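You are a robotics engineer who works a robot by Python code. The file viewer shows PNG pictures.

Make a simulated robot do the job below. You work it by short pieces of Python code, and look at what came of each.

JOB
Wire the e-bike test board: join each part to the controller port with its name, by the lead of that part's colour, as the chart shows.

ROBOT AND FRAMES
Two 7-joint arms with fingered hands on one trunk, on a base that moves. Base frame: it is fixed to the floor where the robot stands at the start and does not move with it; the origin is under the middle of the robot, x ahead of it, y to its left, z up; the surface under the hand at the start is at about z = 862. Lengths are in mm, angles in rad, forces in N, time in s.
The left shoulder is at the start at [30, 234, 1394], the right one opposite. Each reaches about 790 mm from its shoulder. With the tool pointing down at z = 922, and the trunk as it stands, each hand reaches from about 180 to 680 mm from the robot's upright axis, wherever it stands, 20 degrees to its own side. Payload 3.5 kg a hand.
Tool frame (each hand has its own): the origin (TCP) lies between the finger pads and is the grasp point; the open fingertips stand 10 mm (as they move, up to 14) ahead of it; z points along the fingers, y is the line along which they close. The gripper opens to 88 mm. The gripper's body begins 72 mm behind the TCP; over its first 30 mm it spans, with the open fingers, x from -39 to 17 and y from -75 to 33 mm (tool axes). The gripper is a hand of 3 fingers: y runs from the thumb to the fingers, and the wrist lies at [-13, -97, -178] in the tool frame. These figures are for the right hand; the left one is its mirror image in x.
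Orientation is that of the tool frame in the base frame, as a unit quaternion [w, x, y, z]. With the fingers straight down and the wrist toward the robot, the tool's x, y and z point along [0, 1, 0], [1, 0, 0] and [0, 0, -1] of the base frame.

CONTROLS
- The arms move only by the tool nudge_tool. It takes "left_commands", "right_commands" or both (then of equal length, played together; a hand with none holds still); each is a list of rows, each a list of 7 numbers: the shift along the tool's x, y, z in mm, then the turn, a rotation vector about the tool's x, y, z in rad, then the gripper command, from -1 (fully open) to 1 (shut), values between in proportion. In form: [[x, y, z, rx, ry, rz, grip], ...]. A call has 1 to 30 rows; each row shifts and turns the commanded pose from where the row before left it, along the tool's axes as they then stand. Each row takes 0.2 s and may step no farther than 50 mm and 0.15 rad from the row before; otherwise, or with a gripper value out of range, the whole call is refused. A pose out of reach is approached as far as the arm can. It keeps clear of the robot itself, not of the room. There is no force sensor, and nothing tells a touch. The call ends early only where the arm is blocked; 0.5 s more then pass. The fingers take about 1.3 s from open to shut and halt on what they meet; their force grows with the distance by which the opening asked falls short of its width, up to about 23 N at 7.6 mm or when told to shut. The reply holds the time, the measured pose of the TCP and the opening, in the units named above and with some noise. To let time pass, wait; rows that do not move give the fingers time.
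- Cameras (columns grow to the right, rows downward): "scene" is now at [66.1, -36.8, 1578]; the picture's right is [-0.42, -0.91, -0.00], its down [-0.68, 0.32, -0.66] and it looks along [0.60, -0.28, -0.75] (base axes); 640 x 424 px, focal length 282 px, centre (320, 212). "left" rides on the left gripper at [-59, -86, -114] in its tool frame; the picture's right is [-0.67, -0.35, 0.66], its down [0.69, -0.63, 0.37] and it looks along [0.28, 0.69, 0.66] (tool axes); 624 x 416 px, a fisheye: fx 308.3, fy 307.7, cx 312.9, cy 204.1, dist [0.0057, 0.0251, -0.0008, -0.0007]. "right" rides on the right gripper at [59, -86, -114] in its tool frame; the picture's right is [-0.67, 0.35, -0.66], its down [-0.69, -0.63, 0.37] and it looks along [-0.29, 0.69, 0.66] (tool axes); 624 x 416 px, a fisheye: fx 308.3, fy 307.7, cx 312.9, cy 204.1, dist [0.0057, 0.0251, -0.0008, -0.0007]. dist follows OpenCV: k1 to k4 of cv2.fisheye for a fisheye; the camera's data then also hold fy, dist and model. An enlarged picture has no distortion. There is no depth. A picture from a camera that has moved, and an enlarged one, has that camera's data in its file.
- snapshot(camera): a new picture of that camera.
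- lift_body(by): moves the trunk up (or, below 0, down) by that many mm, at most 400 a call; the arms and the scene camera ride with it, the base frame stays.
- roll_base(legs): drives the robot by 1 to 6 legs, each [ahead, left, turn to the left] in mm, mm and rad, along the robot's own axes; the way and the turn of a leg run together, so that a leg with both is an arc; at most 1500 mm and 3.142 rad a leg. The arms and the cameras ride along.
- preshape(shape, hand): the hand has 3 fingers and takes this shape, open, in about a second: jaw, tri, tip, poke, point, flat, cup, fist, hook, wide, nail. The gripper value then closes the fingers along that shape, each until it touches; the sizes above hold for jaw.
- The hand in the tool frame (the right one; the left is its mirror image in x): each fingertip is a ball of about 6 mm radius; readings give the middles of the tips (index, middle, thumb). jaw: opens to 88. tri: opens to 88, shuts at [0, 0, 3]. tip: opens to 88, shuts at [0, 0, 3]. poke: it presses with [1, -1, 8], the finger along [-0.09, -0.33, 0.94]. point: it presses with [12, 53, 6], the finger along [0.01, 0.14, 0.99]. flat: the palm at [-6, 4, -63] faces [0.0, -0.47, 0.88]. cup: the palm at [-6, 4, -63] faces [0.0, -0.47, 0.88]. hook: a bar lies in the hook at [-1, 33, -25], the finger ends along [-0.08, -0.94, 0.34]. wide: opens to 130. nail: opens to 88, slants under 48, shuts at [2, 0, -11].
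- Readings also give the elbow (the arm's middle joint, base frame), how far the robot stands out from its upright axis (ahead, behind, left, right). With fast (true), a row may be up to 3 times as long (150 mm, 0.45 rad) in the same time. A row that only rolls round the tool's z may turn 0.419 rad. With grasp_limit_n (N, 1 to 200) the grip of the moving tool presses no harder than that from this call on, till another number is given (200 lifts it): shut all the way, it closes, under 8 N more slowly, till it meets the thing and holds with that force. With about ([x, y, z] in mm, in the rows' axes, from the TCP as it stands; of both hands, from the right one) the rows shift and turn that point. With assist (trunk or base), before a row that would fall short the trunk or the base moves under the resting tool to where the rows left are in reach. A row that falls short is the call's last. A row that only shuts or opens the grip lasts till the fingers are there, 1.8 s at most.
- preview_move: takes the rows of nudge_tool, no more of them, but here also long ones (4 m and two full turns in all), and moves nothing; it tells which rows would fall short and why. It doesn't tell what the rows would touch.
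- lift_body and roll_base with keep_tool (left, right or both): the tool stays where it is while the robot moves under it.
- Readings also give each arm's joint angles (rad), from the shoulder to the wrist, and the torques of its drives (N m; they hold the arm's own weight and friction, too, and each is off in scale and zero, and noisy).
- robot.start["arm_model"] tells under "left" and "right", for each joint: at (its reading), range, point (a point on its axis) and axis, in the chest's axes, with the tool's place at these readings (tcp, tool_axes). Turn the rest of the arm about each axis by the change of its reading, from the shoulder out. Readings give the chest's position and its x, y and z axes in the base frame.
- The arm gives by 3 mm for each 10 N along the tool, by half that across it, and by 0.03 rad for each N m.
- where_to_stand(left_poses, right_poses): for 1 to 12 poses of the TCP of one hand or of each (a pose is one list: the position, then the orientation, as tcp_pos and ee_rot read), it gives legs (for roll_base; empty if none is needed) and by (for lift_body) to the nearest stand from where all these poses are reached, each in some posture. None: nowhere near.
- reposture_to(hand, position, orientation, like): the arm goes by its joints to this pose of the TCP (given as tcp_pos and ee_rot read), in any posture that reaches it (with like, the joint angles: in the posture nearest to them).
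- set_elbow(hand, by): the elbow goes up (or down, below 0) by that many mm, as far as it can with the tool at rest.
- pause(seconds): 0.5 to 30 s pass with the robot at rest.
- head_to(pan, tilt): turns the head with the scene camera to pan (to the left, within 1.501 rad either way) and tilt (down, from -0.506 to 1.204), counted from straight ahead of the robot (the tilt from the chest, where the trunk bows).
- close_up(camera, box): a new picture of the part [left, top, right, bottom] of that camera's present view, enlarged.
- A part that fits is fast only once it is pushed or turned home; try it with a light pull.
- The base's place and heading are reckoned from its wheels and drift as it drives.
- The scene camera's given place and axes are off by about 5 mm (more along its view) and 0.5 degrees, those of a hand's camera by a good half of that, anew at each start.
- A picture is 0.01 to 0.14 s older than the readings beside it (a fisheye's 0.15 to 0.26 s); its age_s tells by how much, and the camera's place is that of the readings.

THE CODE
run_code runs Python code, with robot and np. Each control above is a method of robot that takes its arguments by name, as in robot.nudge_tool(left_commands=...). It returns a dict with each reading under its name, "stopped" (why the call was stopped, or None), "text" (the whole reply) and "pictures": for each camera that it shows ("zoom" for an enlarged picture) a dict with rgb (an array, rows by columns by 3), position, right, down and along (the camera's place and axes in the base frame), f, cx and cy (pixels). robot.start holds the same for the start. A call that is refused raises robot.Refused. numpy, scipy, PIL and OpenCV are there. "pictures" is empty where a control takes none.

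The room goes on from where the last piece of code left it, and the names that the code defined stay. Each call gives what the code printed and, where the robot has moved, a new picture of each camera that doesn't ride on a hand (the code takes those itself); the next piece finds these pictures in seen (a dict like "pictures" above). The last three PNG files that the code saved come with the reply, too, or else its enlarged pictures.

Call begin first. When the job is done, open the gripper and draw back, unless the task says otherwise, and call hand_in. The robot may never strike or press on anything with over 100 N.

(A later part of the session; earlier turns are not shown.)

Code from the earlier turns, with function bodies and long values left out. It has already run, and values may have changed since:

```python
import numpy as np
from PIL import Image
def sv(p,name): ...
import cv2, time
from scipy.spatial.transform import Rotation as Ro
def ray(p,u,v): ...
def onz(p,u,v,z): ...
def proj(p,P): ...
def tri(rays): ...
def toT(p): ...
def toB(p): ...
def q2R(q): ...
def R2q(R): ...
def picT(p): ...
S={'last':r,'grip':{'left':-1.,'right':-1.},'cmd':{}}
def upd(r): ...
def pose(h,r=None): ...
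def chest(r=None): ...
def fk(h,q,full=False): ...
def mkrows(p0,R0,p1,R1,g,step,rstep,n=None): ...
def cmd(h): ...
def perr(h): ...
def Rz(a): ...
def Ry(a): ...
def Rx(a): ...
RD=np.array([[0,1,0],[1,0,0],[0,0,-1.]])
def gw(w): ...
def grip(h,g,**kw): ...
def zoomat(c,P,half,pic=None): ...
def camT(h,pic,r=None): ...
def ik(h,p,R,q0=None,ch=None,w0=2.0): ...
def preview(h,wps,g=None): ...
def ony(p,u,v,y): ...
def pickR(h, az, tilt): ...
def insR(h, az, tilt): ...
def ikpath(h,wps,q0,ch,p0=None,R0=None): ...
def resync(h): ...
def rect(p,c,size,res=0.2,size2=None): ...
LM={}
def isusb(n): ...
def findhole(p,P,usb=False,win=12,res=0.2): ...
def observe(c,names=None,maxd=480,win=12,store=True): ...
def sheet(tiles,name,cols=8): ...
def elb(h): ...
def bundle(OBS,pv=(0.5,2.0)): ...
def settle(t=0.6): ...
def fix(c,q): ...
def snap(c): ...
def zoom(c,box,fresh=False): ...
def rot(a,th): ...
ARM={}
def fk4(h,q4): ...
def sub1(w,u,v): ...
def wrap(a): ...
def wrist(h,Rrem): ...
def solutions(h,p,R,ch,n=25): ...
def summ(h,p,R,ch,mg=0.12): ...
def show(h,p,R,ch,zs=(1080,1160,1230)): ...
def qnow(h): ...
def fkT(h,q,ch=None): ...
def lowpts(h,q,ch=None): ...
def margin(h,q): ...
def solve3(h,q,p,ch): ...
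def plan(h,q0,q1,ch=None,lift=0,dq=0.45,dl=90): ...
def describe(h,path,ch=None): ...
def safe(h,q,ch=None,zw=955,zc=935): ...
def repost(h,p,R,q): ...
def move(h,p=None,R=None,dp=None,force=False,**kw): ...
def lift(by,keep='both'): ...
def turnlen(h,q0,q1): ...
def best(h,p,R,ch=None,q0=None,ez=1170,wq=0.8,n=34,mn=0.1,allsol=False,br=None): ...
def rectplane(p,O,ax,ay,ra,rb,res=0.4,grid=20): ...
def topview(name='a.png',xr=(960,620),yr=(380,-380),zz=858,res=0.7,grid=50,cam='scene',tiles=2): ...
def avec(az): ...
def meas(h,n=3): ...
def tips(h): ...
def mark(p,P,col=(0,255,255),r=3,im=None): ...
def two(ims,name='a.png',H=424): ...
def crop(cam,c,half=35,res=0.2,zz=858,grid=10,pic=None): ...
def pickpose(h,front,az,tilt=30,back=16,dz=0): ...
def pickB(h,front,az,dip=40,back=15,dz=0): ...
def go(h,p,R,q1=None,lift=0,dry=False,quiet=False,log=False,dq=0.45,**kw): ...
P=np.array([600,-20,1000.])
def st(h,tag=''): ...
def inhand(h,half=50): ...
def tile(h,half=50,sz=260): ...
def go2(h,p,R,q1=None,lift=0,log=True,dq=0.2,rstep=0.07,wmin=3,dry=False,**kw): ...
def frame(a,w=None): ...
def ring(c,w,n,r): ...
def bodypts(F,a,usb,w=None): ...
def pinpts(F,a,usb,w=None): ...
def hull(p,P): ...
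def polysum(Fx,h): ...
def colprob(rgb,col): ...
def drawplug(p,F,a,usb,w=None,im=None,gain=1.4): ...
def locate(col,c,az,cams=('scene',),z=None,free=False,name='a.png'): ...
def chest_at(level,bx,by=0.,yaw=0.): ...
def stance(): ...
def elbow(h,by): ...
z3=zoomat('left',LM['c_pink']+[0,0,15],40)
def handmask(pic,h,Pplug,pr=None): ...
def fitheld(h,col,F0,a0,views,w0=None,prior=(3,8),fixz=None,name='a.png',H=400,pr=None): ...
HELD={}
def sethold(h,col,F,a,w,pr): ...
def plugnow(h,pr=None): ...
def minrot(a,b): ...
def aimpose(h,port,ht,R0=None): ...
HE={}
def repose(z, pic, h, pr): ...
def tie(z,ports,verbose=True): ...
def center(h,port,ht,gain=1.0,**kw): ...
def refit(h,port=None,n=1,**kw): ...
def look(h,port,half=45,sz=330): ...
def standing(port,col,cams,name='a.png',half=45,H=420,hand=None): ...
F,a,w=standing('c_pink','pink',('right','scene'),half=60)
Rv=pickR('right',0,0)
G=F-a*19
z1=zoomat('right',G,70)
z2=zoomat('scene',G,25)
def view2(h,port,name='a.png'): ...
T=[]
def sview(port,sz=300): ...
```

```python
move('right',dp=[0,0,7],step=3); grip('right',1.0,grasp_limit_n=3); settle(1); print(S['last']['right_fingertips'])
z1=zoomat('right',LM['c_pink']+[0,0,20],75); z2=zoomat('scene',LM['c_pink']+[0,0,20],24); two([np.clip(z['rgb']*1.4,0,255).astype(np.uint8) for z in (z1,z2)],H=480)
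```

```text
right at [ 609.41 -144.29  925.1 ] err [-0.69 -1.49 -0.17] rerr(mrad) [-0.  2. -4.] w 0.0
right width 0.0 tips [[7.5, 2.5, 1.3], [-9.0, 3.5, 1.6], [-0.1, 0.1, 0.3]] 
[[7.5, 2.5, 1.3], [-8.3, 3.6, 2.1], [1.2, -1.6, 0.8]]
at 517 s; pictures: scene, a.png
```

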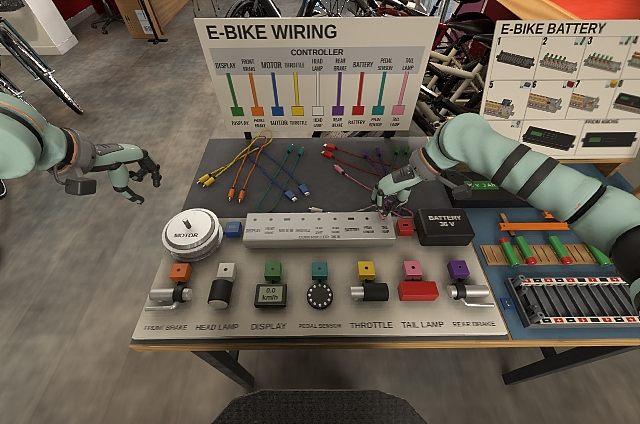

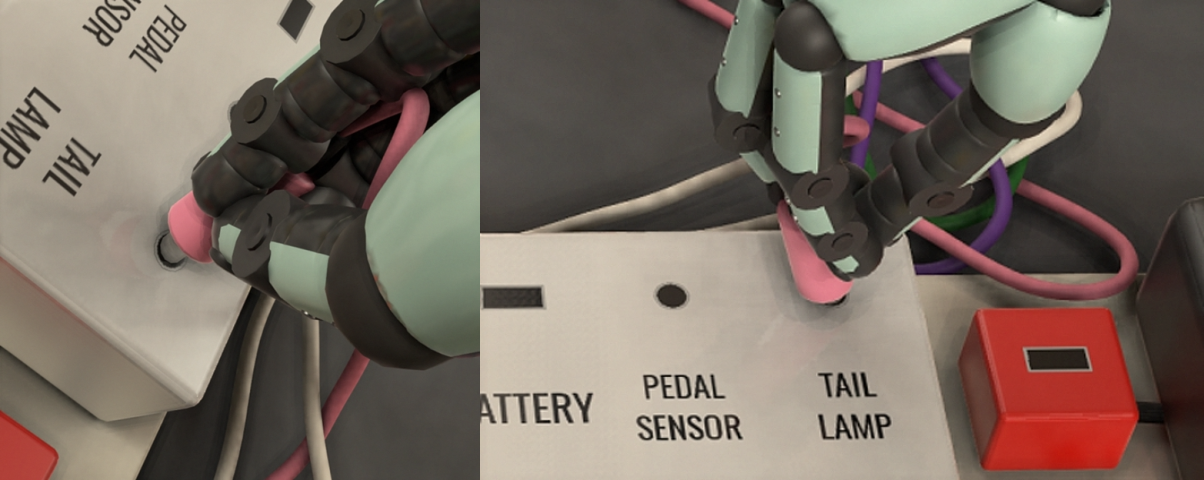

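```python
T=[]
for i in range(3):
    move('right',dp=[0,-4,0.5],step=2,quiet=True); settle(); T.append(sview('c_pink'))
print(S['last']['right_fingertips'],perr('right')[0]); T.append(look('right','c_pink',70,300))
sheet(T,'a.png',4)
```

```text
[[7.7, 4.2, 4.5], [-7.9, 6.5, 3.5], [0.0, -2.0, 0.7]] [-0.7  -0.16  0.93]
at 522 s; pictures: scene, a.png
```

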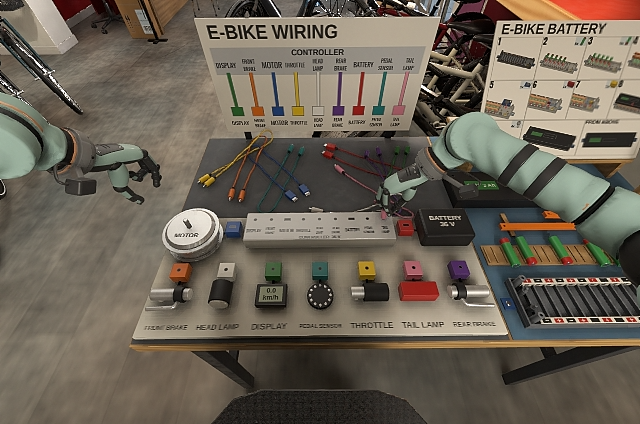

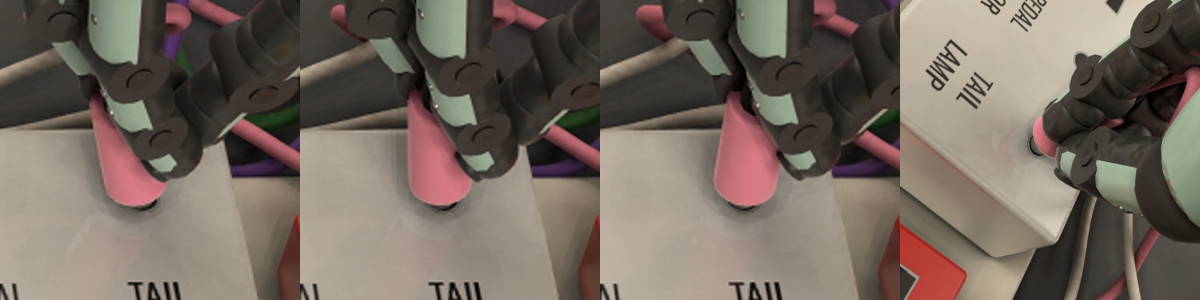

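```python
T=[]
move('right',dp=[0,-3,3],step=2,quiet=True); settle(); T.append(sview('c_pink'))
move('right',dp=[0,-5,3],g=gw(8),step=2,quiet=True,grasp_limit_n=5); settle(1); T.append(sview('c_pink'))
for i in range(3):
    move('right',dp=[0,0,12],step=4,quiet=True); settle(); T.append(sview('c_pink'))
print(S['last']['right_fingertips'])
sheet(T,'a.png',5)
```

```text
[[7.1, 9.6, 3.8], [-6.7, 11.3, 3.6], [0.4, -12.1, 2.9]]
at 531 s; pictures: scene, a.png
```

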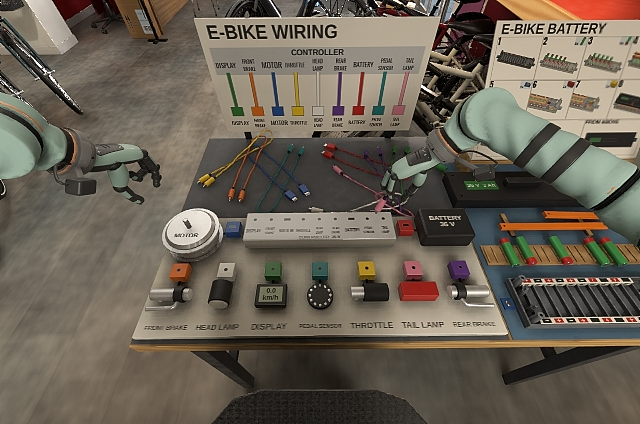

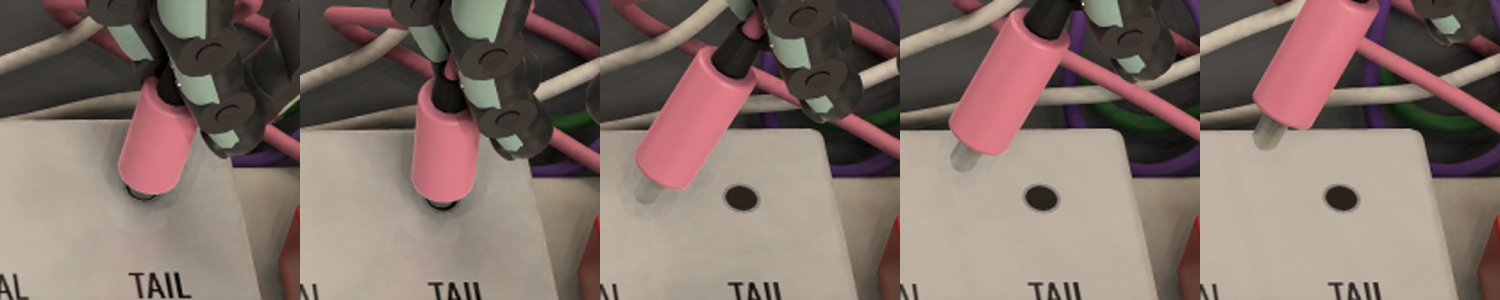

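```python
move('right',[690,-110,968],step=12); move('right',[745,-70,945],step=12); settle()
P=pose('right')[0]
z1=zoomat('right',P+[0,0,10],100); z2=zoomat('scene',P+[-10,0,0],36); z3=zoomat('left',P,50); two([np.clip(z['rgb']*1.4,0,255).astype(np.uint8) for z in (z1,z2,z3)],H=420)
```

```text
right at [ 689.46 -109.06  968.3 ] err [-0.54  0.94  0.3 ] rerr(mrad) [ 0.  0. -4.] w 6.5
Traceback (most recent call last):
  File "code87", line 2, in <module>
    move('right',[690,-110,968],step=12); move('right',[745,-70,945],step=12); settle()
                                          ~~~~^^^^^^^^^^^^^^^^^^^^^^^^^^^^^^^
  File "code29", line 70, in move
    if bad or e>3: raise RuntimeError(f'guard {h} {bad} e={e:.1f} q={q} {lowpts(h,q)}')
                   ^^^^^^^^^^^^^^^^^^^^^^^^^^^^^^^^^^^^^^^^^^^^^^^^^^^^^^^^^^^^^^^^^^^^
RuntimeError: guard right [] e=21.8 q=[ 1.51  0.25 -1.17  0.16  2.58 -1.61 -1.02] {'tcp': array([723.65, -70.24, 941.53]), 'elbow': array([ 455.54, -194.76, 1163.07]), 'wrist': array([ 738.22, -168.32, 1118.55]), 'cam': array([ 665.88, -157.34, 1055.33])}
at 533 s; pictures: scene
```

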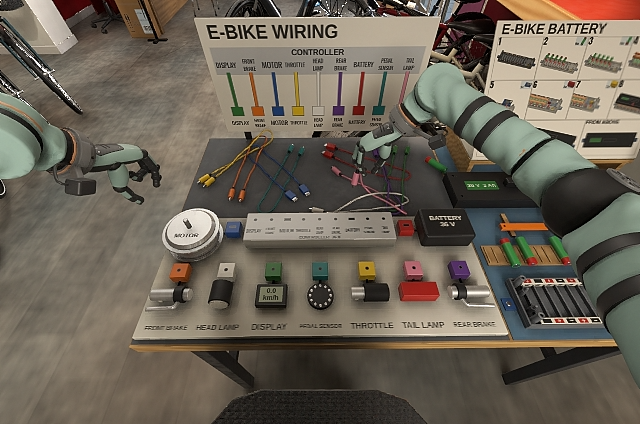

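```python
settle(); P=pose('right')[0]
def bright(z,g=1.4): return np.clip(z['rgb']*g,0,255).astype(np.uint8)
z1=zoomat('right',P+[0,10,10],100); z2=zoomat('scene',P+[-10,0,0],36); two([bright(z) for z in (z1,z2)],H=480)
```

```text
at 534 s; pictures: scene, a.png
```

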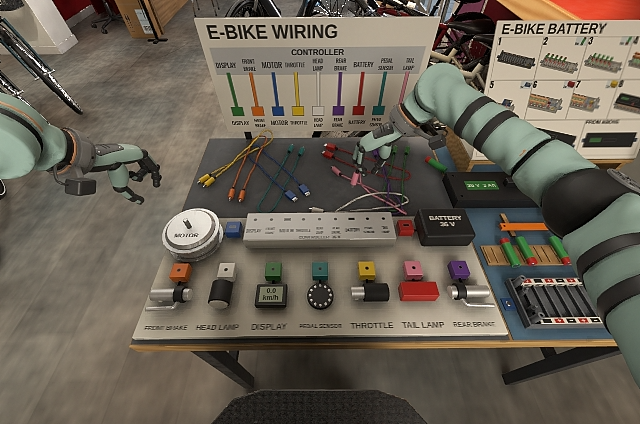

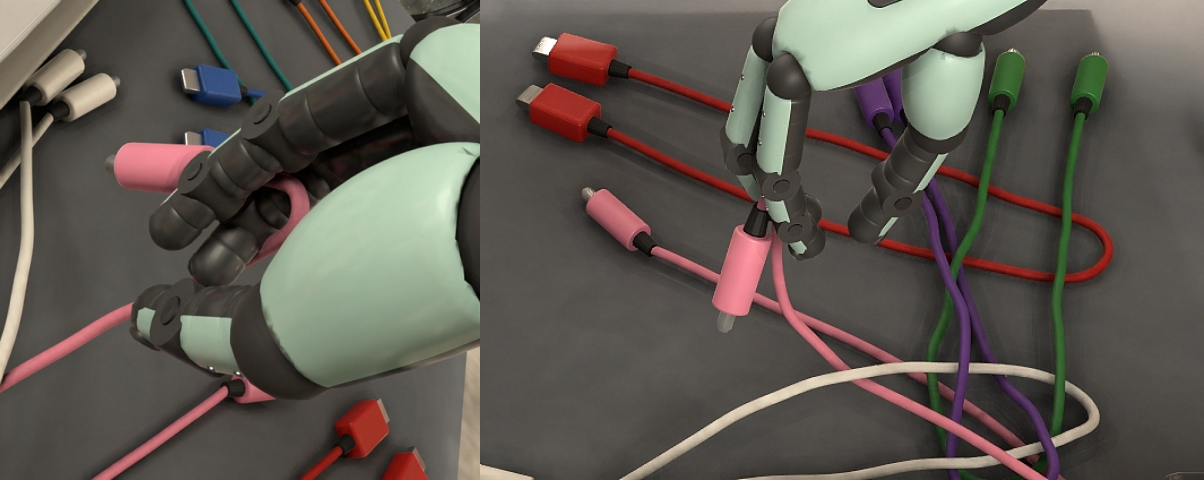

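```python
lift(-70)
Rf=Rx(-35)@pickR('right',0,20)
move('right',[745,-105,955],Rf,step=12,rstep=0.08)
upd(robot.preshape(shape='flat',hand='right')); S['grip']['right']=-1.; settle(1); print(tips('right'))
two([bright(zoomat('right',pose('right')[0]+[0,40,-20],110)),bright(zoomat('scene',[745,-60,900],50))],H=440)
```

```text
lift None [-200.0, 254.0] False
right at [ 743.9  -103.76  955.9 ] err [-1.1   1.24  0.9 ] rerr(mrad) [-3. -1.  1.] w 6.9
[[727.6  -27.68 921.85]
 [745.47 -17.14 918.37]
 [698.38 -51.16 948.64]]
at 540 s; pictures: scene, a.png
```

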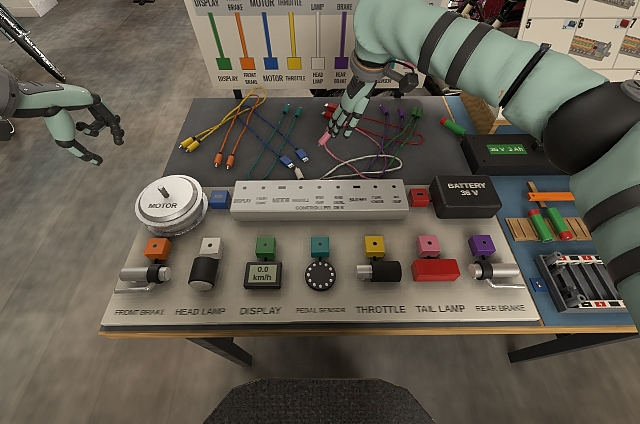

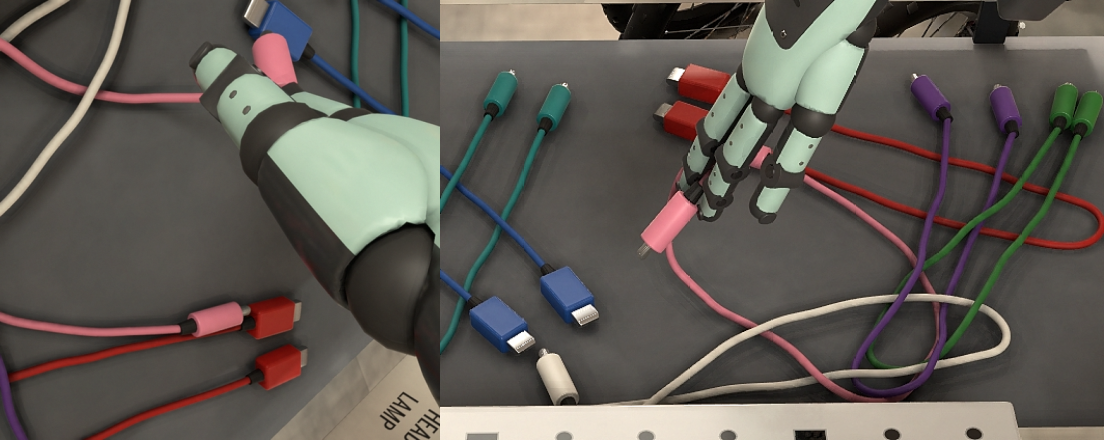

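```python
tl=np.array(S['last']['right_fingertips'][1]); Rf2=Rx(-30)@Rf
move('right',np.array([765,-35,895])-Rf2@tl,Rf2,step=10,rstep=0.08); settle(1); print(tips('right'))
A=bright(zoomat('scene',[745,-40,880],50))
move('right',dp=[-5,-25,0],step=10); move('right',dp=[0,-10,50],step=10); settle(1)
two([A,bright(zoomat('scene',[745,-40,880],50))],H=400)
```

```text
right at [765.45 -91.42 968.8 ] err [ 2.04  0.29 -1.38] rerr(mrad) [-5.  3. -0.] w 0.1
[[749.11 -41.63 902.04]
 [768.6  -37.34 896.02]
 [719.98 -48.61 937.04]]
right at [ 757.69 -116.57  970.9 ] err [-0.72  0.14  0.72] rerr(mrad) [-5.  3. -0.] w 0.1
right at [ 757.73 -125.62 1019.3 ] err [-0.69  1.09 -0.88] rerr(mrad) [-2.  3. -2.] w 0.1
at 547 s; pictures: scene, a.png
```

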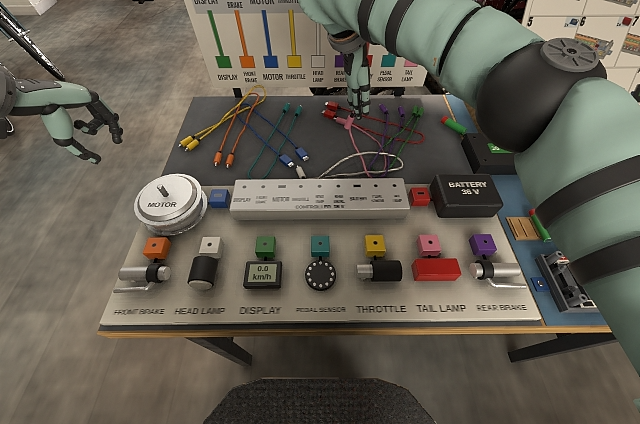

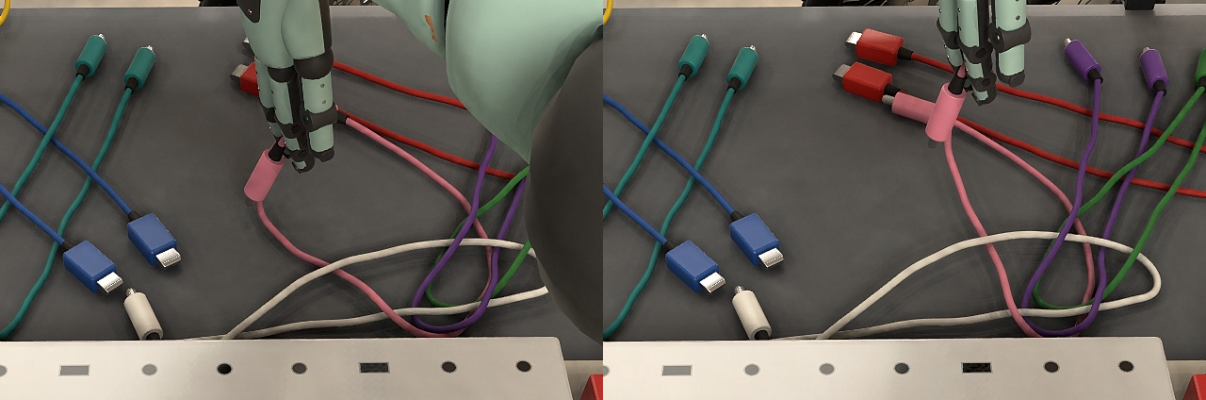

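```python
P=tips('right')[1]; print(tips('right'))
go('left',[640,150,1000],Rz(-50)@Ry(-25)@RD,br=-1); settle()
two([bright(zoomat('scene',P+[-10,0,5],20)),bright(zoomat('left',P+[0,0,0],50))],H=480)
```

```text
[[741.3  -76.58 951.99]
 [760.99 -72.4  945.49]
 [712.18 -83.42 987.04]]
left at [ 639.03  151.73 1001.1 ] elbow [ 342.  491. 1130.] q [ 1.19  1.38 -0.96  2.02  1.62 -0.54  0.24]
at 550 s; pictures: scene, a.png
```

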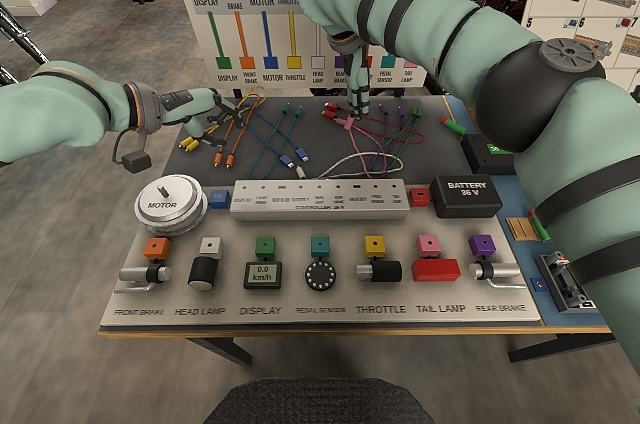

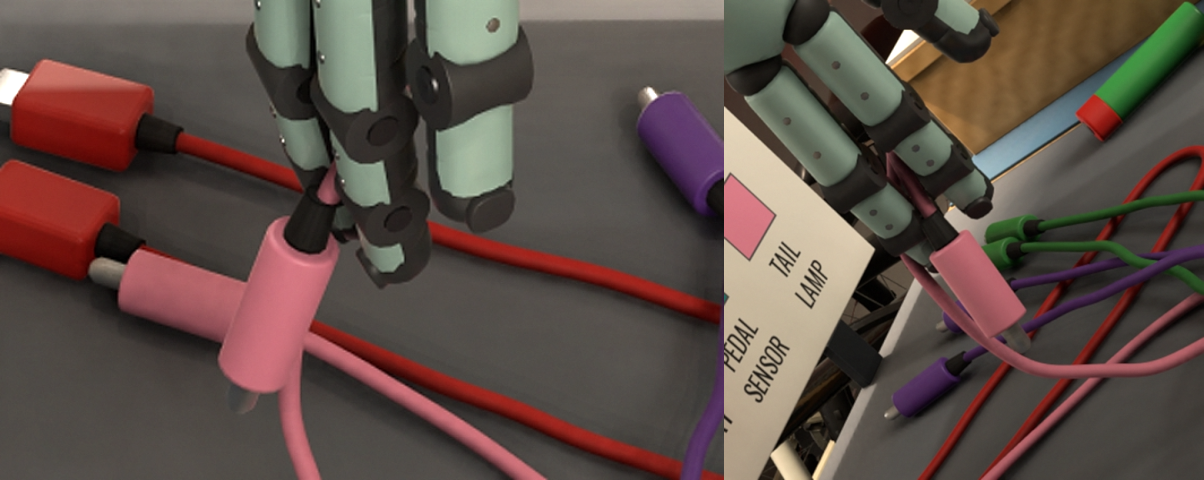

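```python
zs=zoomat('scene',P+[-10,0,5],20); zl=zoomat('left',P+[0,0,0],50); k1=424/480; k2=624/480
tip,e1=tri([ray(zs,238*k1,410*k1),ray(zl,(1024-724)*k2,345*k2)]); rear,e2=tri([ray(zs,305*k1,243*k1),ray(zl,(945-724)*k2,245*k2)]); print(tip,e1,rear,e2)
a=(tip-rear)/np.linalg.norm(tip-rear); print(a,np.linalg.norm(tip-rear))
F,a,w=fitheld('left','pink',tip-9*a,a,[zs,zl],prior=(2,5)); print(F,a)
```

```text
[747.2  -53.16 918.04] [1.14, 1.14] [748.86 -62.06 952.29] [1.27, 1.27]
[-0.05  0.25 -0.97] 35.419649598472894
[748.04 -56.13 926.47] [-0.05  0.29 -0.96]
at 551 s; pictures: a.png
```

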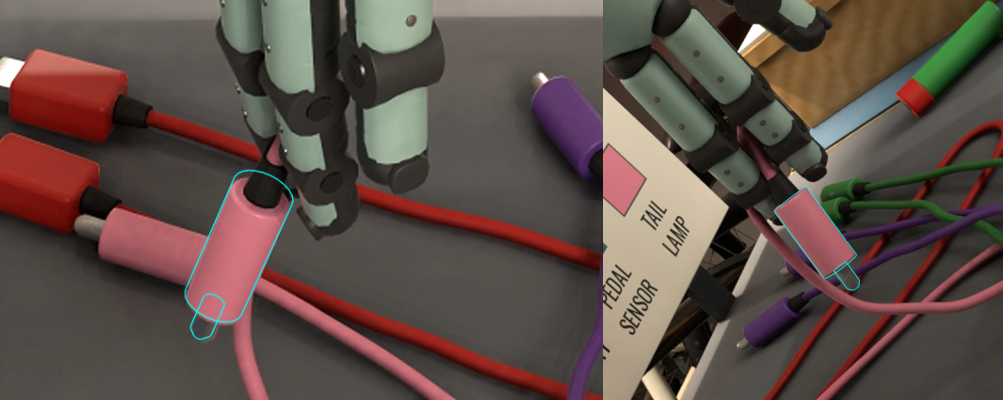

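```python
upd(robot.preshape(shape='tip',hand='left')); grip('left',gw(24),grasp_limit_n=10)
Rg=minrot(np.array([0,0,-1.]),a)@insR('left',-55,22); Cg=F-a*11; Pg=Cg-Rg@[0,0,3.]
print(show('left',Pg,Rg,chest(),zs=(1060,1140,1200,1250)))
print(show('left',LM['c_pink']+[0,0,18],insR('left',-55,22),chest(),zs=(1060,1140,1200,1250)))
go('left',Pg-Rg[:,2]*45,Rg,br=-1,ez=1230,dry=True)
```

```text
left width 25.1 tips [[-0.3, 17.5, 3.0], [6.8, -3.1, -39.6], [0.0, -18.8, 1.9]] 
1056:(0.6 -1.4 2.9) 1155:(0.7 -1.2 -3.0) 1206:(0.8 -1.1 -2.7) 1243:(0.8 -0.9 -2.5)  |  
1054:(0.5 -1.8 -2.6) 1140:(0.8 -1.7 -2.2) 1190:(0.9 -1.6 -2.0) 1238:(1.0 -1.3 -1.7)  |  1054:(2.6 1.8 -0.5) 1140:(2.8 1.7 -0.1)
  [ 1.39  1.28 -1.14  2.02  1.49 -0.63 -0.16] tcp [650. 127. 997.] elb [ 378.  471. 1143.] wr [ 547.  239. 1130.] cam [ 525.  204. 1043.] z [ 0.5 -0.1 -0.8]
  [ 1.55  1.19 -1.32  2.01  1.36 -0.71 -0.57] tcp [663. 101. 992.] elb [ 407.  443. 1161.] wr [ 546.  194. 1129.] cam [ 554.  202. 1033.] z [ 0.8 -0.  -0.6]
  [ 1.7   1.08 -1.49  1.99  1.24 -0.79 -0.98] tcp [675.  75. 987.] elb [ 430.  411. 1180.] wr [ 543.  153. 1119.] cam [ 590.  191. 1043.] z [ 0.9 -0.1 -0.3]
  [ 1.83  0.96 -1.67  1.96  1.12 -0.87 -1.39] tcp [687.  49. 981.] elb [ 449.  374. 1199.] wr [ 542.  119. 1104.] cam [ 622.  159. 1068.] z [ 0.9 -0.4 -0.1]
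  [ 1.95  0.83 -1.85  1.89  1.   -0.95 -1.8 ] tcp [700.  22. 976.] elb [ 462.  330. 1220.] wr [ 543.   89. 1087.] cam [ 639.  102. 1094.] z [ 0.8 -0.6 -0.1]
  [ 2.06  0.67 -2.02  1.81  0.88 -1.03 -2.21] tcp [712.  -4. 971.] elb [ 468.  278. 1240.] wr [ 547.   61. 1070.] cam [ 633.   29. 1100.] z [ 0.6 -0.7 -0.3]
  [ 2.17  0.48 -2.2   1.71  0.76 -1.11 -2.62] tcp [724. -30. 966.] elb [ 466.  217. 1254.] wr [ 551.   33. 1050.] cam [ 610.  -40. 1070.] z [ 0.5 -0.6 -0.6]
[[], [], [], [], [], [], []]
at 554 s; pictures: scene
```

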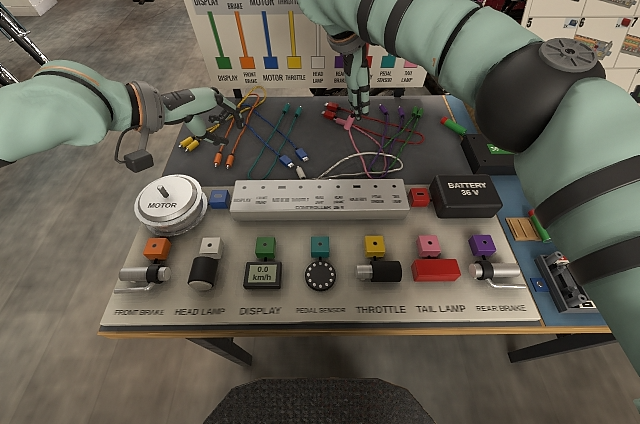

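```python
assert go('left',Pg-Rg[:,2]*45,Rg,br=-1,ez=1230)
move('left',Pg-Rg[:,2]*16,step=10); settle()
zl=zoomat('left',Cg,60); zs=zoomat('scene',Cg,20)
two([mark(z,np.r_[tips('left')[::2]],im=drawplug(z,F,a,False)) for z in (zl,zs)],H=440)
```

```text
left at [721.94 -30.21 965.8 ] elbow [ 460.  215. 1262.] q [ 2.2   0.49 -2.21  1.74  0.76 -1.1  -2.61]
left at [738.18 -48.2  949.5 ] err [-0.69 -0.58  1.08] rerr(mrad) [ 1.  5. -3.] w 25.1
at 565 s; pictures: scene, a.png
```

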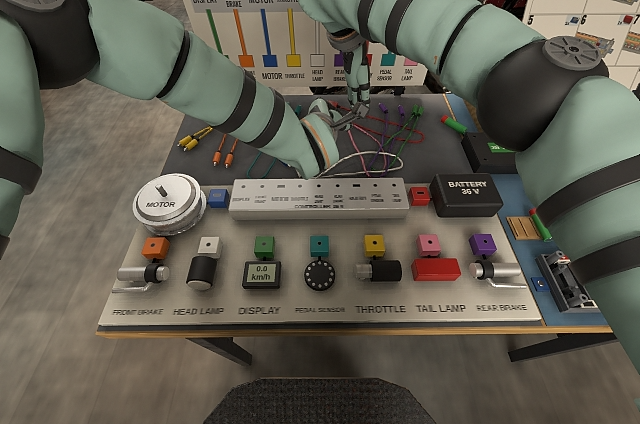

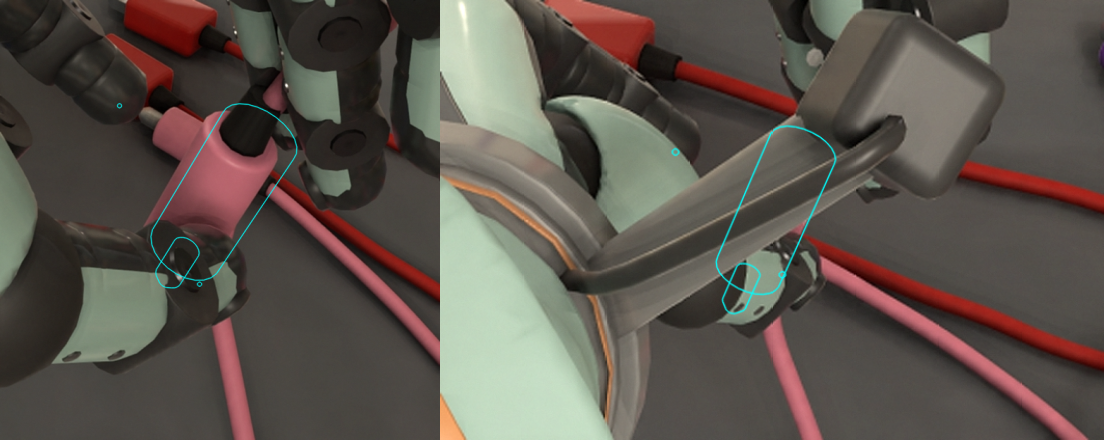

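```python
o,d=ray(zl,240*624/440,147*624/440); rear=F-28*a; e=(o+d*((rear-o)@d))-rear; print(e,Rg.T@e)
Pg2=Pg+e
move('left',Pg2,step=5); settle(); A=tile('left',50,400)
grip('left',1.0,grasp_limit_n=5); settle(2); print(S['last']['left_grip_width'],S['last']['left_fingertips'])
two([A,tile('left',50,400),bright(zoomat('right',Cg,50))],H=400)
```

```text
[-1.72  2.56 -2.05] [ 3.49 -0.25 -1.21]
left at [745.53 -55.39 937.8 ] err [ 0.23 -0.5   1.06] rerr(mrad) [ 1.  5. -3.] w 25.1
left width 10.6 tips [[-1.3, 9.6, 3.8], [6.7, -3.2, -44.2], [-0.1, -10.9, 2.1]] 
10.6 [[-1.3, 9.6, 3.8], [6.7, -3.4, -47.7], [-0.1, -10.9, 2.1]]
at 571 s; pictures: scene, a.png
```

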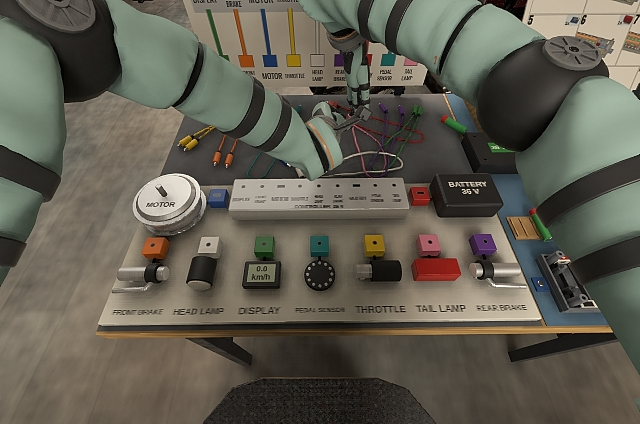

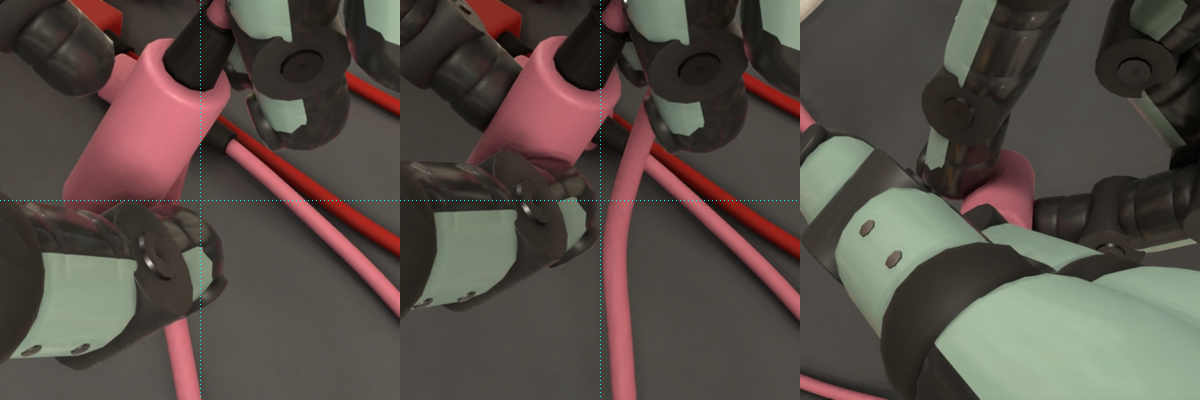

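```python
T=[]
for i in range(4):
    move('right',dp=[0,-3,12],step=4,quiet=True); settle(); T.append(cv2.resize(bright(zoomat('left',Cg+[5,-10,15],75)),(330,330),interpolation=cv2.INTER_AREA)); print(S['last']['left_grip_width'])
sheet(T,'a.png',4)
```

```text
10.6
11.0
11.5
11.2
at 579 s; pictures: scene, a.png
```

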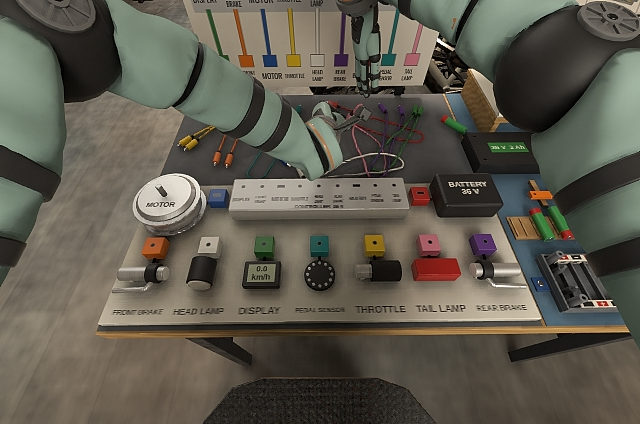

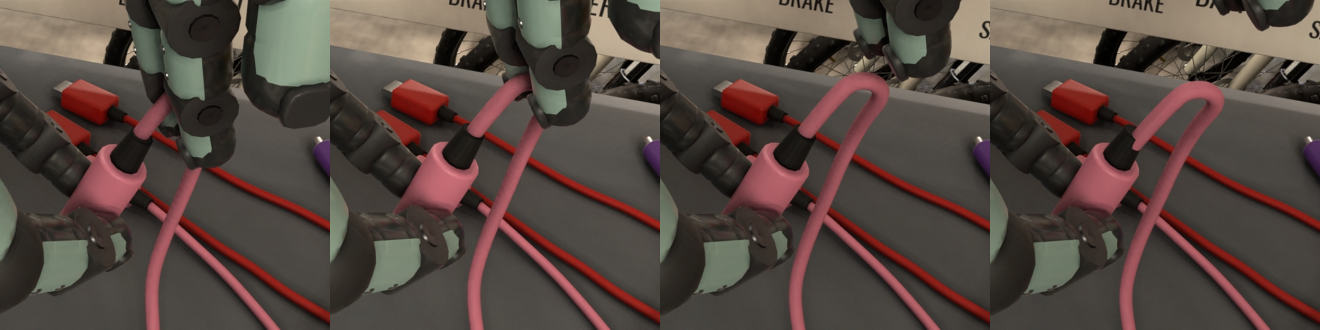

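```python
def handcaps(h,p,R,wide=1.0):
    sx=1 if h=='right' else -1; T=lambda x,y,z:p+R@np.array([x*sx,y,z],float)
    return [(T(-13,-97,-178),T(-10,-50,-105),44),(T(-10,-50,-105),T(-5,0,-70),30),(T(0,26,-65),T(0,27,-28),15),(T(0,27,-28),T(0,13*wide,2),9),(T(0,-30,-70),T(0,-24,-42),17),(T(0,-24,-42),T(0,-13*wide,2),9),(T(59,-86,-114),T(62,-92,-122),24),(T(59,-86,-118),T(20,-65,-110),10)]
def armcaps(h,q,ch=None):
    P,R,pts=fkT(h,q,ch); return [(pts[1],pts[3],60),(pts[3],pts[5],52)]+handcaps(h,P,R)
def capsph(caps,step=18):
    out=[]
    for A,B,r in caps:
        n=int(np.linalg.norm(B-A)/max(step,r*.6))+2; out.append(np.c_[A+(B-A)*np.linspace(0,1,n)[:,None],np.full(n,r)])
    return np.vstack(out)
def sphdist(a,b): return float((np.linalg.norm(a[:,None,:3]-b[None,:,:3],axis=2)-a[:,None,3]-b[None,:,3]).min())
def losclear(C,T,sp):
    d=T-C; L=np.linalg.norm(d); d=d/L; t=np.clip((sp[:,:3]-C)@d,0,L); return float((np.linalg.norm(sp[:,:3]-C-np.outer(t,d),axis=1)-sp[:,3]).min())
def obsplan(h,T,others,avoid_dir=None,D=(210,330),el=(18,42),N=6000,seed=0,zmin=985,want_az=None):
    rng=np.random.default_rng(seed); sx=1 if h=='right' else -1; ch=chest(); cands=[]; t,Cc=HE[h]
    sh=ch[0]+ch[1]@ARM[h]['pt'][1]; yaw=stance()[2]; sp=np.vstack([capsph(o) for o in others]); p0,R0=cmd(h)
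    Rs=Ro.from_euler('xyz',np.c_[rng.uniform(-35,35,N)*sx,rng.uniform(-55,20,N),yaw+sx*rng.uniform(-50,110,N)],degrees=True).as_matrix()@RD
    for R in Rs:
        az_=rng.uniform(0,360); e=np.radians(rng.uniform(*el)); dist=rng.uniform(*D); v=avec(az_)*np.cos(e)+[0,0,np.sin(e)]; C=T+v*dist
        c=(R@Cc).T@(-v)
        if c[2]<0.65: continue
        th=np.arccos(c[2]); uv=308*th*c[:2]/np.hypot(*c[:2]); u=uv[0]*sx
        if abs(uv[1])>160 or not(u<-85 or uv[1]<-100): continue
        p=C-R@t; W=p+R@ARM[h]['w']
        if p[2]<zmin or W[2]<zmin+40 or C[2]<zmin or p[0]>850 or not 260<np.linalg.norm(W-sh)<560: continue
        if (ch[1].T@(p-ch[0]))[0]<230 or (ch[1].T@(W-ch[0]))[0]<200: continue
        lc=losclear(C,T,sp)
        if lc<1: continue
        dd=sphdist(capsph(handcaps(h,p,R)),sp)
        if dd<45: continue
        cost=dist/150+th+np.linalg.norm(p-p0)/500+np.linalg.norm(Ro.from_matrix(R0.T@R).as_rotvec())*0.4-min(lc,8)/8
        if avoid_dir is not None: cost+=3*(v@avoid_dir)**2
        if want_az is not None: cost+=2*(1-np.cos(np.radians(az_-want_az)))
        cands.append((cost,p,R,v,dist))
    cands.sort(key=lambda x:x[0]); q0=qnow(h); spn=capsph(armcaps('left' if h=='right' else 'right',qnow('left' if h=='right' else 'right')))
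    for cost,p,R,v,dist in cands[:25]:
        for c_,q,elv in best(h,p,R,allsol=True,n=14,mn=0.15)[:3]:
            if sphdist(capsph(armcaps(h,q)),sp)<35: continue
            path=plan(h,q0,q)
            if any(safe(h,x) for x in path) or min(sphdist(capsph(armcaps(h,x)),spn) for x in path)<min(20,sphdist(capsph(armcaps(h,q0)),spn)-3): continue
            print('observer',h,p.round(),'view from',v,'dist',round(dist),len(cands)); return p,R,q
    print('no observer pose',len(cands)); return None
move('right',[700,-220,1060],step=25); 
upd(robot.preshape(shape='tip',hand='right')); grip('right',gw(20),grasp_limit_n=10)
assert go('right',[600,-330,1030],Rz(60)@RD,br=-1)
Ri=insR('left',-55,22); Pi=LM['c_pink']+[0,0,35]; qi=best('left',Pi,Ri,ez=1200); print(qi)
ob=obsplan('right',LM['c_pink']+[0,0,6],[armcaps('left',qi)],avoid_dir=np.array([-0.6,0.2,0.75]))
```

```text
right at [ 700.12 -218.98 1061.  ] err [0.12 1.02 1.  ] rerr(mrad) [ 1.  3. -3.] w 0.1
right width 20.0 tips [[0.7, 14.9, 2.0], [-7.6, -3.3, -39.3], [0.3, -16.8, 1.3]] 
right at [ 600.87 -329.75 1029.4 ] elbow [ 296. -516. 1145.] q [ 1.07  1.55 -0.61  1.71  2.48 -1.47 -0.19]
[ 2.16  0.16 -2.1   1.81  0.9  -1.6  -2.01]
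observer right [ 639. -214.  985.] view from [-0.17 -0.86  0.48] dist 239 92
at 587 s; pictures: scene
```

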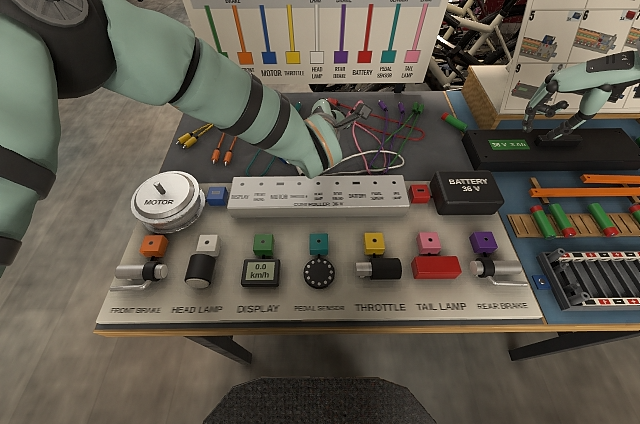

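```python
move('left',[690,-90,950],Ri,step=10,rstep=0.05); move('left',LM['c_pink']+[0,0,40],step=10)
assert go('right',ob[0],ob[1],q1=ob[2])
p,R=meas('left',1); HELD['left']=dict(col='pink',a=np.array([np.cos(np.radians(22)),0,np.sin(np.radians(22))]),w=np.array([0,1.,0])); HELD['left']['F']=np.array([0,-0.5,3])+12*HELD['left']['a']
F,a,w=refit('left','c_pink',cams=('left','right','scene'),prior=(5,15)); print(qnow('left'),elb('left'))
```

```text
left at [689.38 -88.94 950.3 ] err [-0.62  1.06  0.3 ] rerr(mrad) [ 7.  3. -4.] w 7.7
left at [ 609.98 -140.35  936.5 ] err [ 0.01  0.97 -1.37] rerr(mrad) [ 7.  3. -4.] w 8.1
right at [ 638.04 -214.84  985.  ] elbow [ 351. -482. 1183.] q [ 1.57  1.41 -1.58  1.6  -0.43  1.04  0.71]
  tie c_pink [ 0.92 -0.67  0.87] 11.4 34
  tie c_teal [ 1.44 -0.32 -0.15] 16.8 35
  tie c_pink [ 1.37 -0.27  0.01] 14.6 35
  tie c_pink [-2.85  4.61 -3.98] 0.7 40
held F [ 3.7  -2.02  5.12] a [0.24 0.56 0.79] moved [-0.89 -1.39  7.77] world a [ 0.83 -0.2  -0.52]
tip-port [ 7.24 -6.06 28.04] 
[ 2.    0.23 -1.98  1.82  0.84 -1.68 -2.13] [ 467.85  149.88 1187.9 ]
at 601 s; pictures: scene, a.png
```

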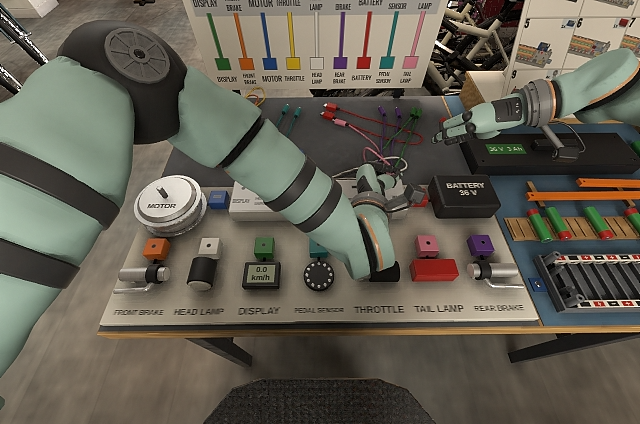

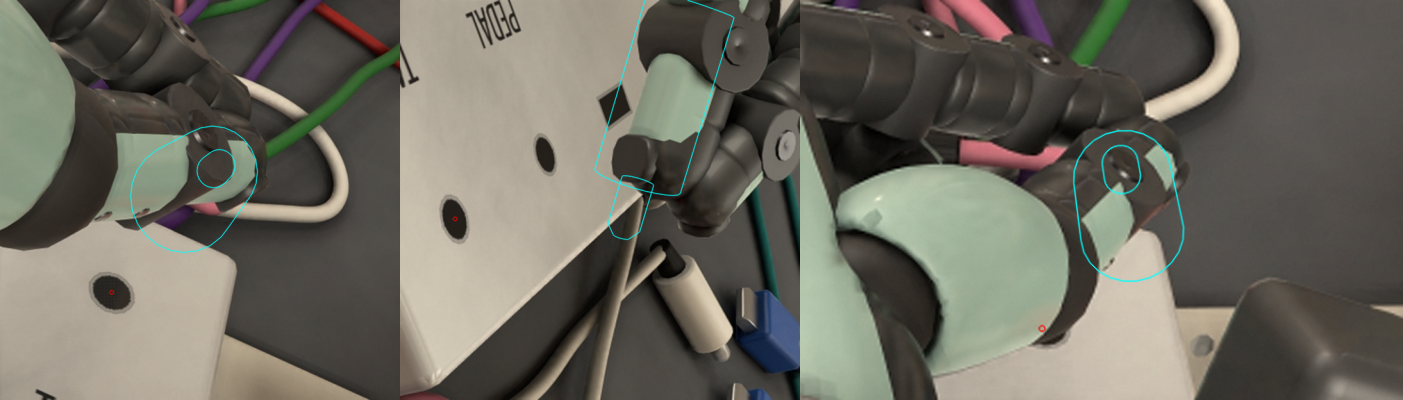

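```python
grip('left',gw(24),grasp_limit_n=5)
move('left',dp=[-10,30,60])
assert go('left',[620,260,1020],Rz(-30)@RD,br=-1)
assert go('right',[690,-130,1010],Rz(50)@Ry(10)@RD,br=-1); settle()
sv(snap('right'),'b.png')
im=rectplane(zoomat('right',[700,-60,858],150),np.array([0,0,858]),np.array([0,1.,0]),np.array([1.,0,0]),(120,-260),(860,610),0.45,20); Image.fromarray(np.clip(im*1.3,0,255).astype(np.uint8)).save('a.png')
```

```text
left width 21.8 tips [[-0.1, 17.8, 3.1], [7.3, -3.0, -38.6], [0.8, -18.0, 3.2]] 
left at [ 599.76 -110.97  996.1 ] err [-0.21  0.35 -1.77] rerr(mrad) [ 7.  3. -4.] w 21.9
left at [ 621.92  261.19 1020.9 ] elbow [ 318.  502. 1179.] q [ 1.42  1.55 -1.02  1.97  1.93 -1.19  0.63]
right at [ 690.32 -129.85 1009.9 ] elbow [ 445. -381. 1183.] q [ 1.74  0.99 -1.28  1.46  2.13 -1.38  0.37]
at 619 s; pictures: scene, b.png, a.png
```

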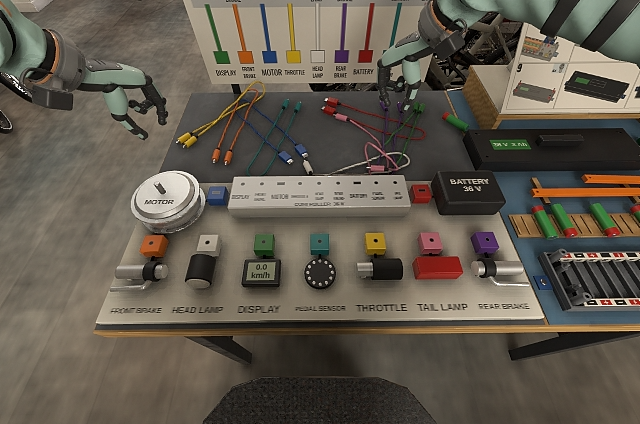

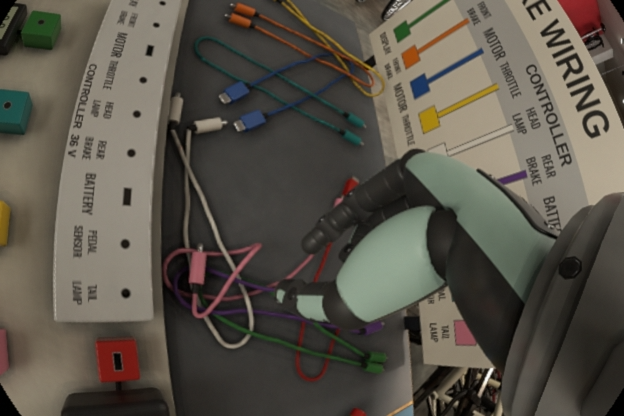

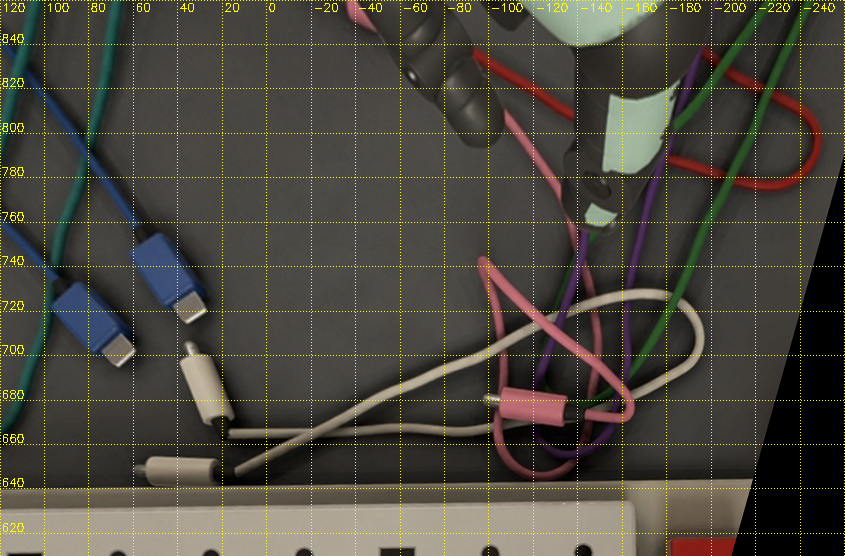

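```python
def locate3(col,C,az,cams,el=0,name='a.png',prior=(8,15),fixz=None):
    a0=avec(az)*np.cos(np.radians(el))+[0,0,np.sin(np.radians(el))]; C=np.array(C,float); views=[]
    for c in cams:
        pic=snap(c); d=np.linalg.norm(C-pic['position']); views.append(zoomat(c,C,max(36*pic['f']/d,16 if c=='scene' else 30),pic))
    hh=[c for c in cams if c!='scene']
    F,a,w=fitheld(hh[0] if hh else 'left',col,C+14*a0,a0,views,prior=prior,name=name,H=330,fixz=fixz)
    print(col,'front',F,'az %.1f el %.1f'%(np.degrees(np.arctan2(a[1],a[0])),np.degrees(np.arcsin(a[2]))), 'w',w); return F,a,w
F,a,w=locate3('pink',[677,-121,868],85,('right','scene'))
sv(zoomat('scene',[580,-270,890],45),'b.png'); zb1=zoomat('scene',[580,-270,890],45)
sv(zoomat('scene',[560,270,890],45),'c.png'); zb2=zoomat('scene',[560,270,890],45)
```

```text
pink front [ 677.21 -106.43  864.75] az 80.1 el -5.7 w [-0.99  0.17 -0.  ]
at 619 s; pictures: a.png, b.png, c.png
```

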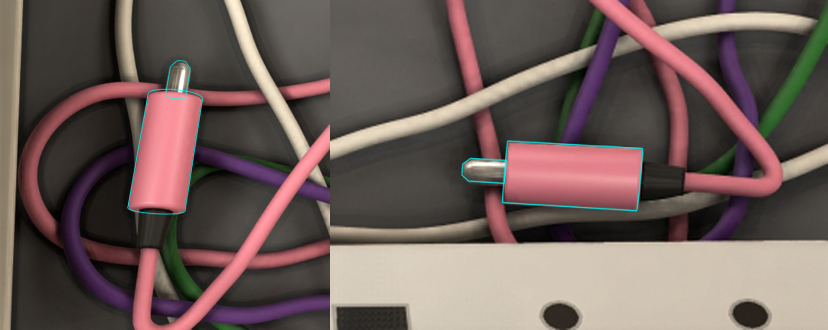

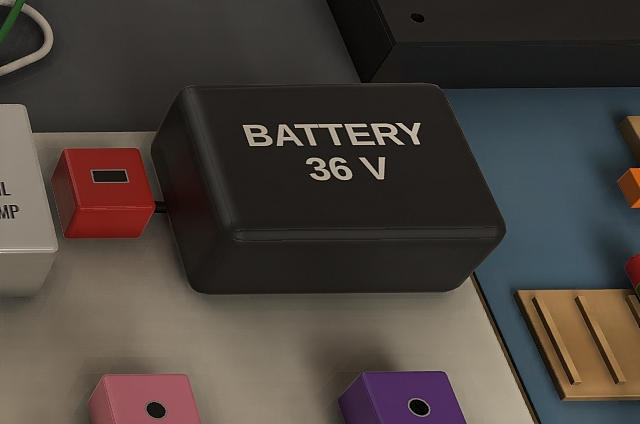

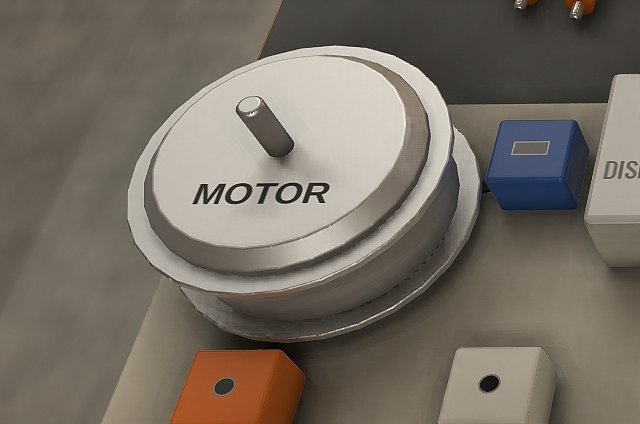

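```python
def height(z,bot,top,z0=862):
    B=onz(z,*bot,z0); o,d=ray(z,*top); X,e=tri([(o,d),(B,np.array([0,0,1.]))]); return X,e
print('battery',height(zb1,(197,291),(232,232)),onz(zb1,188,86,912),onz(zb1,505,232,912))
print('motor flange',height(zb2,(480,200),(453,125),864), onz(zb2,281,152,910), height(zb2,(281,152),(251,103),910))
def graspR(h,a,theta):
    # tool rotation with the plug axis a at theta from tool z (theta>0: tip toward the camera side), closing line level
    az=np.degrees(np.arctan2(a[1],a[0])); R=insR(h,az,theta) if theta>0 else pickR(h,az,90+theta)
    return minrot(avec(az),a)@R
C=F-15*a
for h,th in (('right',50),('right',55),('left',-60)):
    R=graspR(h,a,th); print(h,th,show(h,C-R@[0,0,3.],R,chest(),zs=(1060,1120,1180,1230)), C+R@ARM[h]['w'])
```

```text
battery (array([ 561.14, -227.39,  901.72]), [0.39, 0.39]) [ 625.76 -221.86  912.  ] [ 553.99 -321.72  912.  ]
motor flange (array([586.96, 221.07, 909.4 ]), [2.61, 2.61]) [574.78 280.78 910.  ] (array([575.4 , 280.09, 937.34]), [0.93, 0.93])
right 50 1067:(0.9 -0.9 2.0) 1126:(0.8 -0.7 2.3) 1182:(0.5 -0.6 2.6) 1235:(0.1 -0.5 -3.0)  |  1067:(-2.7 0.9 -1.6) 1126:(-2.7 0.7 -1.2) 1168:(-2.9 0.6 -0.9) [ 560.33 -213.66 1005.97]
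right 55 1052:(1.0 -1.0 1.9) 1116:(0.9 -0.8 2.1) 1174:(0.7 -0.7 2.4) 1229:(0.4 -0.5 2.9)  |  1052:(-2.7 1.0 -1.8) 1116:(-2.7 0.8 -1.4) 1174:(-2.7 0.7 -1.1) 1202:(-2.8 0.6 -0.8) [ 562.49 -201.24 1015.09]
left -60 1059:(1.1 -1.8 1.5) 1118:(1.6 -1.6 1.6) 1171:(2.2 -1.1 1.5)  |  1036:(2.8 1.9 -2.9) 1118:(-2.5 1.6 -2.5) 1171:(-1.5 1.1 -2.3) [ 568.61 -165.3  1033.47]
at 619 s; pictures: none, as the robot has not moved
```

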